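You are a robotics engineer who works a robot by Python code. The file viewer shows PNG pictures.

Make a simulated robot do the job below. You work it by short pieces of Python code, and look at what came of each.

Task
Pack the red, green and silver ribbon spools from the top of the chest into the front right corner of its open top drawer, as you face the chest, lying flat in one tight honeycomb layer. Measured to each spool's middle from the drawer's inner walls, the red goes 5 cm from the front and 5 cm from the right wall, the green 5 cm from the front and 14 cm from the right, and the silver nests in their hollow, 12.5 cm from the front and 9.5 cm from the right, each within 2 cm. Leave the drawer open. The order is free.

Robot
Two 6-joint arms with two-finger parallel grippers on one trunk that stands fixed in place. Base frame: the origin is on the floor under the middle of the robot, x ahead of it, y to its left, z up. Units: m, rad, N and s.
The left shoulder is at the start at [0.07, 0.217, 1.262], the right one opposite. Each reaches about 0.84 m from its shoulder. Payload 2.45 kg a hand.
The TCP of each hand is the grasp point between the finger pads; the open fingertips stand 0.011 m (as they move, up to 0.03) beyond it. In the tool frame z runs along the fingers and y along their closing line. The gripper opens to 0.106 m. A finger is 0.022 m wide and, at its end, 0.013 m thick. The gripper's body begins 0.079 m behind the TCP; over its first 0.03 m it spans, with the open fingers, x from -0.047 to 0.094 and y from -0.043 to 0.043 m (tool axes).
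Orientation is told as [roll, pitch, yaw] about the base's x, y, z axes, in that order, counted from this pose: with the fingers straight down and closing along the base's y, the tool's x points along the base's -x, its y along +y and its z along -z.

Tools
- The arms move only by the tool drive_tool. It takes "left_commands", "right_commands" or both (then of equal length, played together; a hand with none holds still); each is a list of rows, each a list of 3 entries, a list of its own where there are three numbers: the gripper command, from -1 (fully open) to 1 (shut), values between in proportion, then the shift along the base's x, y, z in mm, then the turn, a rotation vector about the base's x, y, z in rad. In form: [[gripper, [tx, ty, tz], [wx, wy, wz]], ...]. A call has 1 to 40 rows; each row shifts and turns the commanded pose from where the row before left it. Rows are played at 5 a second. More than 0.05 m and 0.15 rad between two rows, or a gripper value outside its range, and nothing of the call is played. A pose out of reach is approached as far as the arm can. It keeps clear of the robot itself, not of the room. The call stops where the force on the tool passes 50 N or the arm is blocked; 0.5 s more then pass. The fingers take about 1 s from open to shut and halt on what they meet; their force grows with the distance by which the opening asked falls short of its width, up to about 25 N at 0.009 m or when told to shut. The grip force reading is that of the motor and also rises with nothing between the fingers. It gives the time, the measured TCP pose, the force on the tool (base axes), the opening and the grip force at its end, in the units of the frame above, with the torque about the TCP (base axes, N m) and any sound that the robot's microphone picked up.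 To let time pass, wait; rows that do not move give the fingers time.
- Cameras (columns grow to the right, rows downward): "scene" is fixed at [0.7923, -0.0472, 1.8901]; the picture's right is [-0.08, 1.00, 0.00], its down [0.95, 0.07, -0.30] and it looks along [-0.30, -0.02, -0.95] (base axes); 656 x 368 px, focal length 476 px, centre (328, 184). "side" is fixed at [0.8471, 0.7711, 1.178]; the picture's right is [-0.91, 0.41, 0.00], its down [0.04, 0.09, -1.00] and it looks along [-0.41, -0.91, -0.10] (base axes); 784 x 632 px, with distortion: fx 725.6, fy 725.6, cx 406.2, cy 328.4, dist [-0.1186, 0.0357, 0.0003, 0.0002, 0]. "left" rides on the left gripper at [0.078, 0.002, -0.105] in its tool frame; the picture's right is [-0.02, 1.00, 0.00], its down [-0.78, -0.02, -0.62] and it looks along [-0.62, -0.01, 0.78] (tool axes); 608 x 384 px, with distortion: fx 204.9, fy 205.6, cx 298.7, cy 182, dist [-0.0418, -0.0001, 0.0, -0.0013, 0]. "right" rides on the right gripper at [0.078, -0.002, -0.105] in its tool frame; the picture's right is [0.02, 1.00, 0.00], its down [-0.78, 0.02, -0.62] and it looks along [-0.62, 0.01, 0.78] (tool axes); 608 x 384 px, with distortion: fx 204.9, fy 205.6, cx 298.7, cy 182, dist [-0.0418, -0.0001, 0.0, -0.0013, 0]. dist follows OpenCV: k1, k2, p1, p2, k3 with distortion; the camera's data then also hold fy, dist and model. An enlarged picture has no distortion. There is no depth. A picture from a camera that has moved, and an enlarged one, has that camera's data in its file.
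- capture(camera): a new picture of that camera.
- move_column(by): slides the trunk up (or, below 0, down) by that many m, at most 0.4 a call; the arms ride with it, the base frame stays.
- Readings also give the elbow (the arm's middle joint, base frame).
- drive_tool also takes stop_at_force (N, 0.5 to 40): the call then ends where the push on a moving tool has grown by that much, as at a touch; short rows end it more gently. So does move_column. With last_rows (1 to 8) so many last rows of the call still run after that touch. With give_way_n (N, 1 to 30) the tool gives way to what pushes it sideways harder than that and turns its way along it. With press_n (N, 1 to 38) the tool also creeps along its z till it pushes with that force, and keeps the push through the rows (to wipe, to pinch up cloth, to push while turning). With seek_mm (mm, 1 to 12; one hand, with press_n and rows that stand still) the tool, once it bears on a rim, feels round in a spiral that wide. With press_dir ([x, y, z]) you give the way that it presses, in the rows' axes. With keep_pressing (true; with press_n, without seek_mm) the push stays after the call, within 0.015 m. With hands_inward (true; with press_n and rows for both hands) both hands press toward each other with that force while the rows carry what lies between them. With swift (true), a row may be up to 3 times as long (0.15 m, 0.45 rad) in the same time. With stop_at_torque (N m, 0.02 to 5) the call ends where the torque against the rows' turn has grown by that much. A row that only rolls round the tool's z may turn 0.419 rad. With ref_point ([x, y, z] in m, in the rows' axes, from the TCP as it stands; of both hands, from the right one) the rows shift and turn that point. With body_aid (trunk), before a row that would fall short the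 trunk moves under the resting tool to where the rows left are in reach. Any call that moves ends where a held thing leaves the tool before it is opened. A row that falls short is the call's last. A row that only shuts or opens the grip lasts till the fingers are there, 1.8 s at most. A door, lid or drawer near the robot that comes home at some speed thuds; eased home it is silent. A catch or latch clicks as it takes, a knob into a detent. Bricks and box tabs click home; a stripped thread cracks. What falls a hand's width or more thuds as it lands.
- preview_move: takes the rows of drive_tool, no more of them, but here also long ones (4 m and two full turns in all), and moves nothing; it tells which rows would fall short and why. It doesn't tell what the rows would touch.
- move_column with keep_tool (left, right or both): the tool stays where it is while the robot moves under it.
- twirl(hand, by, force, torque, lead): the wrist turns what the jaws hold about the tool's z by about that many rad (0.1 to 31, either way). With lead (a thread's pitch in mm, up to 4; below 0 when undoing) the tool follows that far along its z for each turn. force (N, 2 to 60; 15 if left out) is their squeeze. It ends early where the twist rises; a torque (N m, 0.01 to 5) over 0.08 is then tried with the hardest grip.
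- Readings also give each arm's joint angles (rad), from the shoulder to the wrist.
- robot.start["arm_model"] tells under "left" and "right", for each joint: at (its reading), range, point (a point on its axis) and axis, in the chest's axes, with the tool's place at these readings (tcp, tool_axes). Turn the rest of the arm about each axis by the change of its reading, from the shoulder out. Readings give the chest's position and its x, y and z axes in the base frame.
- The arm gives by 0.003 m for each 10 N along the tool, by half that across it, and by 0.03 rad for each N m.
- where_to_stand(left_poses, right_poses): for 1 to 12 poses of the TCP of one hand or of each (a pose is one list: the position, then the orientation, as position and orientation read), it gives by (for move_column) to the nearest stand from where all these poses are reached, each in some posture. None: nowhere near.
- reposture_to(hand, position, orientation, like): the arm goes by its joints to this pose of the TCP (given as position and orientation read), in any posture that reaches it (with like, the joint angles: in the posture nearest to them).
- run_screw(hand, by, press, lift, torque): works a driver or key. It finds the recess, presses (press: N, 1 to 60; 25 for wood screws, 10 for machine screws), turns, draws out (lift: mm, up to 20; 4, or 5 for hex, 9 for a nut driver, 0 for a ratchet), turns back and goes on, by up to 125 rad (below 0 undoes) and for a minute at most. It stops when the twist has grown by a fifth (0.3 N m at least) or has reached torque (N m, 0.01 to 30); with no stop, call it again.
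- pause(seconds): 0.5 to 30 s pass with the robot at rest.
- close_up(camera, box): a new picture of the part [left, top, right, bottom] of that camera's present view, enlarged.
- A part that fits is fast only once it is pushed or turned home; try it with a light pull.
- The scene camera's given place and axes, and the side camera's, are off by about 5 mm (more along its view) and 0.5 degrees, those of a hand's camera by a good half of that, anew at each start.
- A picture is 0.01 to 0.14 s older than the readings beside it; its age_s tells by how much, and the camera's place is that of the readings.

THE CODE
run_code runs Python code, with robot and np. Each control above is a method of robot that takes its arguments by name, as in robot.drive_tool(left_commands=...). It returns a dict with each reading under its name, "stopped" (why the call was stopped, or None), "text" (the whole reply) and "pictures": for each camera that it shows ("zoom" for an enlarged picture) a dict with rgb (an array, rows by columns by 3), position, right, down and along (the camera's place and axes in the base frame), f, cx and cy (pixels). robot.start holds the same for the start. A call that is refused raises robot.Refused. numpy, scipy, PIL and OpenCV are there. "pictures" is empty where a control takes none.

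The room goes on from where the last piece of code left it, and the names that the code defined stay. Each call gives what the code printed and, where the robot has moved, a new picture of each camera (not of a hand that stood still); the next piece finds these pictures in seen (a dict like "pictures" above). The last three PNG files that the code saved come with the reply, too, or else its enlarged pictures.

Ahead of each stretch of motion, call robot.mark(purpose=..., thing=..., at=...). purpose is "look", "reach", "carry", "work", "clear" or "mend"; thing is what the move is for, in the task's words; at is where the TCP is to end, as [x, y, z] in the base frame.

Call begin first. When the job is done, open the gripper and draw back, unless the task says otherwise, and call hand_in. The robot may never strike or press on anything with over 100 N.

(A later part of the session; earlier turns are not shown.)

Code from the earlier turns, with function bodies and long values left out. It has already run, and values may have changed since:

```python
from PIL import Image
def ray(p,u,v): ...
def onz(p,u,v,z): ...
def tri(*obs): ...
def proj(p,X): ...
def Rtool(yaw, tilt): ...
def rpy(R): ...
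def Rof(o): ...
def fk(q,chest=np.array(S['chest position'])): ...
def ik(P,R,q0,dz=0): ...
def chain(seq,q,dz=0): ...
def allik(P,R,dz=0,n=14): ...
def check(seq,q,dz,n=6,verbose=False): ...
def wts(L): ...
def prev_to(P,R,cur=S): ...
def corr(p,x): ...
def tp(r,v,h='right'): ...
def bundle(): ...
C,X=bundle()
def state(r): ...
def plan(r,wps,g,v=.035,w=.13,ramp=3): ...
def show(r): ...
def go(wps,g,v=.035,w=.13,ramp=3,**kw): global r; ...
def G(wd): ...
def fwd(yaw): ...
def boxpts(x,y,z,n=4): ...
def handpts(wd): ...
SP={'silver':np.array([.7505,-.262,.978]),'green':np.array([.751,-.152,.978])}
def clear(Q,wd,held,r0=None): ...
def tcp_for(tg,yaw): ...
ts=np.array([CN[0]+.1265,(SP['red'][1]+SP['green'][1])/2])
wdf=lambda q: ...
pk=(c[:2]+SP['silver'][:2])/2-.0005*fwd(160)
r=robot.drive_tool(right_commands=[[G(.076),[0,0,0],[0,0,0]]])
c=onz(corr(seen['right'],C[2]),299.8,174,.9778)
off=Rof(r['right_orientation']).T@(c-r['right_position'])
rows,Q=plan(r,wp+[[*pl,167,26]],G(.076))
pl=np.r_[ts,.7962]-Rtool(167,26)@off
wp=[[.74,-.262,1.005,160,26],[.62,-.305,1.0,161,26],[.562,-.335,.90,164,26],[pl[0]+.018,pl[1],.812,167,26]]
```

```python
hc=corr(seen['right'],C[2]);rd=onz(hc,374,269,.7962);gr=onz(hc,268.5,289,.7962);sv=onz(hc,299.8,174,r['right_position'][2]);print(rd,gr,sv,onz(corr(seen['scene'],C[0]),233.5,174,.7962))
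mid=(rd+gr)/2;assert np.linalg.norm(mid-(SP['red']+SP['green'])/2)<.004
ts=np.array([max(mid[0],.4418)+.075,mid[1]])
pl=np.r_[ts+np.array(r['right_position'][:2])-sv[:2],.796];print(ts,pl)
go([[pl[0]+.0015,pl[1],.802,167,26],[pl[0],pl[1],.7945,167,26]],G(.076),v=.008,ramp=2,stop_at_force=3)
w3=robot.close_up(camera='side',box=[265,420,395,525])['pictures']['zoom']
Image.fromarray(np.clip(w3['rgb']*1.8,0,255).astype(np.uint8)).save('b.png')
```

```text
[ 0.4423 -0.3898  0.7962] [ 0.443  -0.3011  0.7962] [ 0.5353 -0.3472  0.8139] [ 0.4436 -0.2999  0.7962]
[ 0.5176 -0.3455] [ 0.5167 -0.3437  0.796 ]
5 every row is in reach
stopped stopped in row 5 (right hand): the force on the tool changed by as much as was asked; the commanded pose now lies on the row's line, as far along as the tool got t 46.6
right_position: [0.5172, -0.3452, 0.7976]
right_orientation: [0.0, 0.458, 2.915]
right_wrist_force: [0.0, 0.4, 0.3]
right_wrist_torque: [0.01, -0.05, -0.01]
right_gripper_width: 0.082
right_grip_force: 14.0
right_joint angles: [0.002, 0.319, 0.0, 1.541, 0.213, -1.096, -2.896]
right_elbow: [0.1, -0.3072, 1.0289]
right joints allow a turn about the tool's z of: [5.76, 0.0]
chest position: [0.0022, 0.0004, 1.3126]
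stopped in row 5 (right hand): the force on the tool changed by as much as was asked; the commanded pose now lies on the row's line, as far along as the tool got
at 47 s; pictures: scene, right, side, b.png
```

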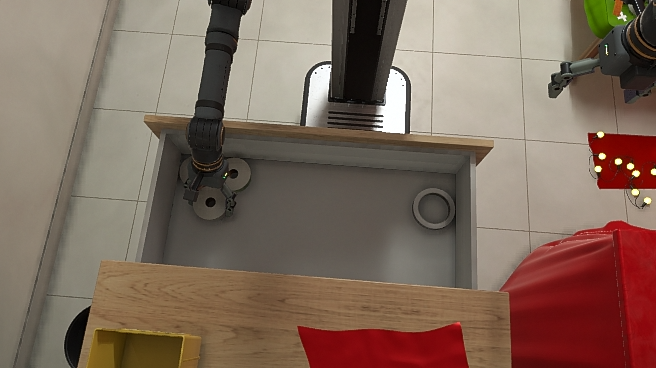

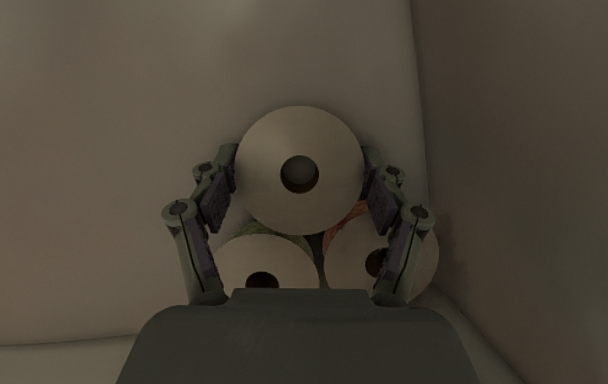

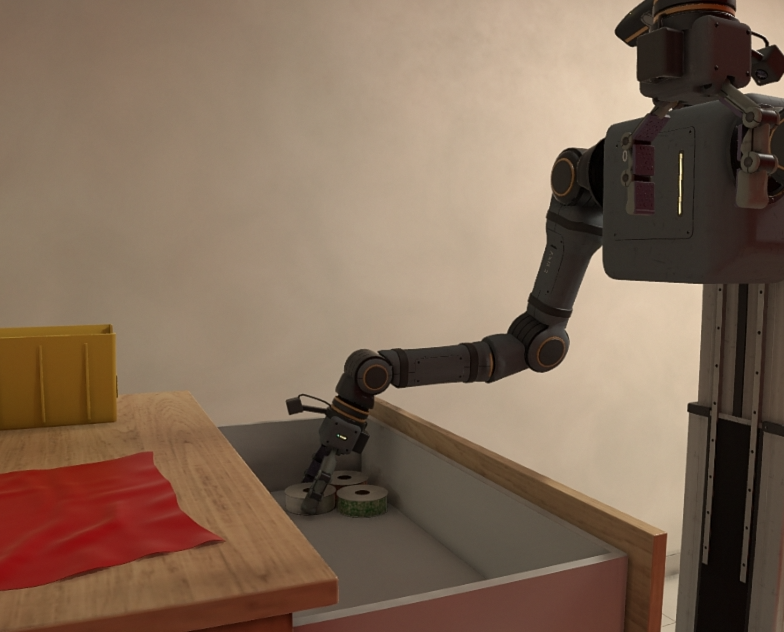

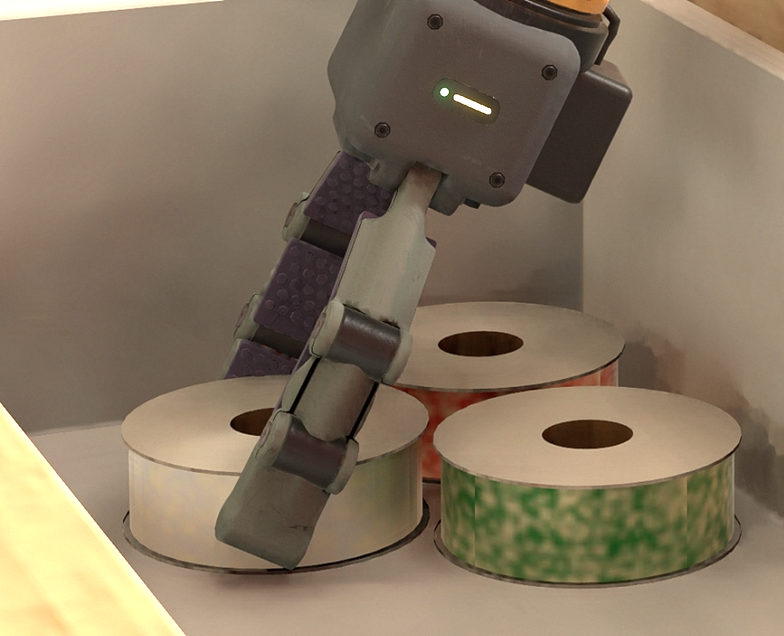

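```python
robot.mark(purpose='clear',thing='silver ribbon spool',at=[.55,-.42,1.04])
r=robot.drive_tool(right_commands=[[G(.092),[0,0,0],[0,0,0]]]);show(r)
p=np.array(r['right_position']);a=p[:2]+.008*fwd(167)
go([[*a,.84,167,26],[.54,-.36,.94,163,26],[.55,-.42,1.04,156,26]],lambda q:G(.092) if q[2]<.85 else -1)
f1=robot.close_up(camera='scene',box=[150,135,290,235])['pictures']['zoom']
f2=robot.close_up(camera='side',box=[270,430,400,535])['pictures']['zoom']
Image.fromarray(np.clip(f1['rgb']*1.6,0,255).astype(np.uint8)).save('a.png');Image.fromarray(np.clip(f2['rgb']*1.7,0,255).astype(np.uint8)).save('b.png')
```

```text
stopped None t 47.1
right_position: [0.5169, -0.3452, 0.7976]
right_orientation: [0.003, 0.457, 2.916]
right_wrist_force: [0.8, 0.0, 0.6]
right_mean force: [-0.15, 0.26, 0.3]
right_wrist_torque: [0.02, -0.02, 0.01]
right_gripper_width: 0.0916
right_grip_force: 0.2
right_joint angles: [0.002, 0.319, 0.0, 1.541, 0.211, -1.098, -2.896]
right_elbow: [0.1, -0.3072, 1.0289]
right joints allow a turn about the tool's z of: [5.76, 0.0]
chest position: [0.0022, 0.0004, 1.3126]
10 every row is in reach
stopped None t 49.6
right_position: [0.5502, -0.4197, 1.0407]
right_orientation: [-0.01, 0.449, 2.722]
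right_wrist_force: [-0.8, 0.1, 0.9]
right_wrist_torque: [0.01, -0.03, 0.01]
right_gripper_width: 0.1056
right_grip_force: 0.0
right_joint angles: [0.309, 0.717, 0.0, 1.803, 0.546, -1.66, -2.621]
right_elbow: [0.1663, -0.4135, 1.1083]
right joints allow a turn about the tool's z of: [5.585, -0.349]
chest position: [0.0024, -0.0001, 1.3126]
at 50 s; pictures: scene, right, side, a.png, b.png
```

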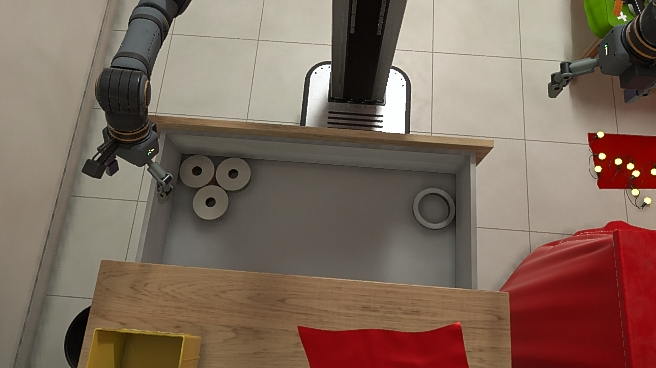

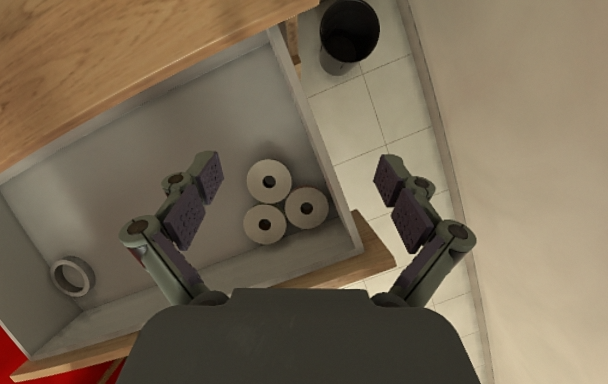

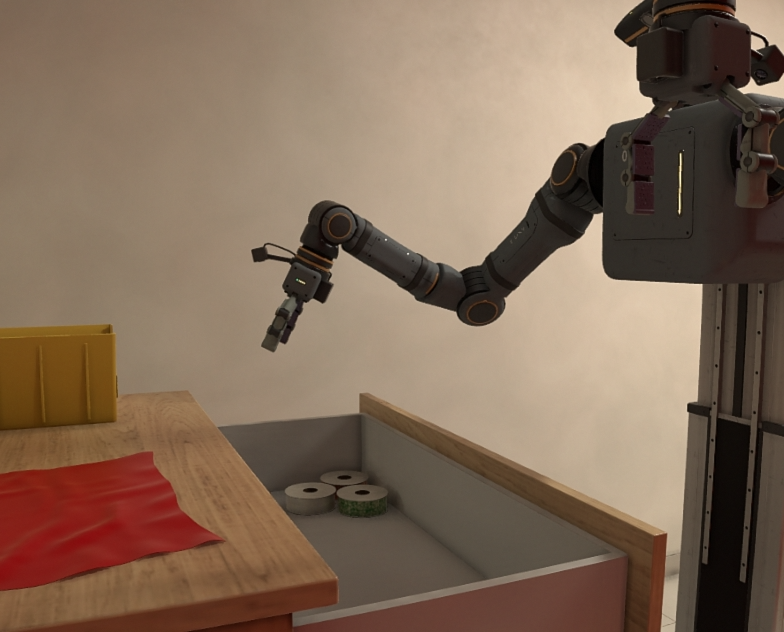

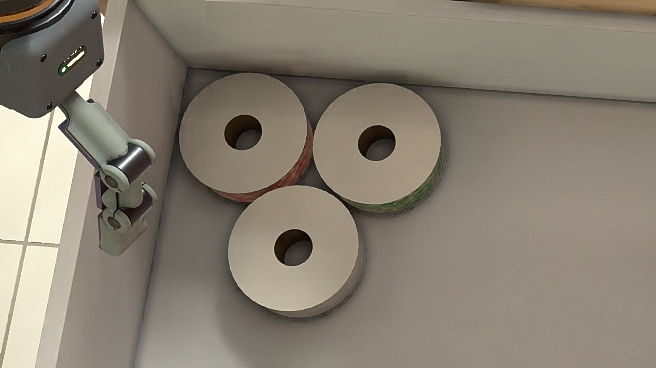

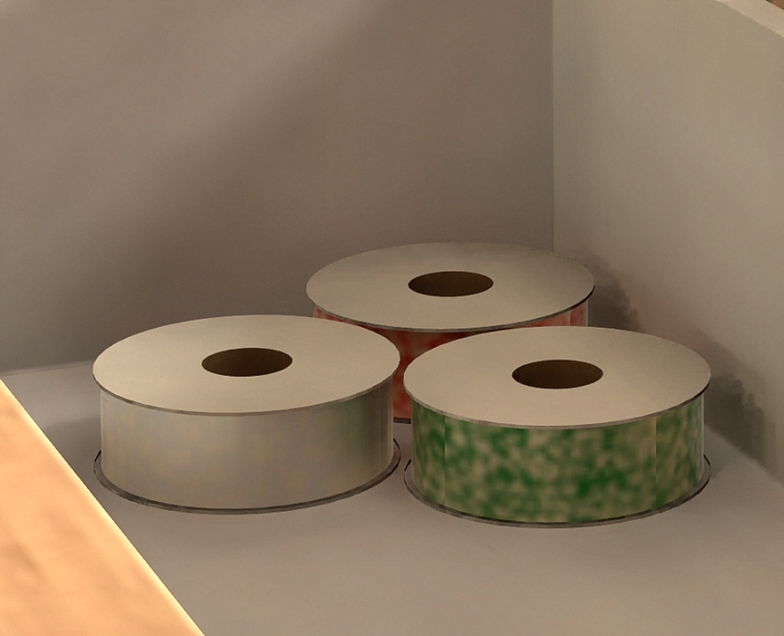

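```python
a=corr(f1,C[0]);b=corr(f2,C[1]);cn=onz(a,187,67,.7687);print('corner',cn)
for n,u,v in (('red',(243,132.5),(451,284)),('green',(377,143),(557.5,374)),('silver',(293.5,247.5),(247,362.5))):
    P,e=tri((a,*u),(b,*v));print(n,((P-cn)*100).round(1),e)
```

```text
corner [ 0.3902 -0.4436  0.7687]
red [5.2 5.4 2.7] [0.0001, 0.0001]
green [ 5.3 14.3  2.7] [0.0001, 0.0001]
silver [12.8  9.9  2.7] [0.0, 0.0]
at 50 s; pictures: none, as the robot has not moved
```

Request:
hand_in()

```text
Handed in.
```

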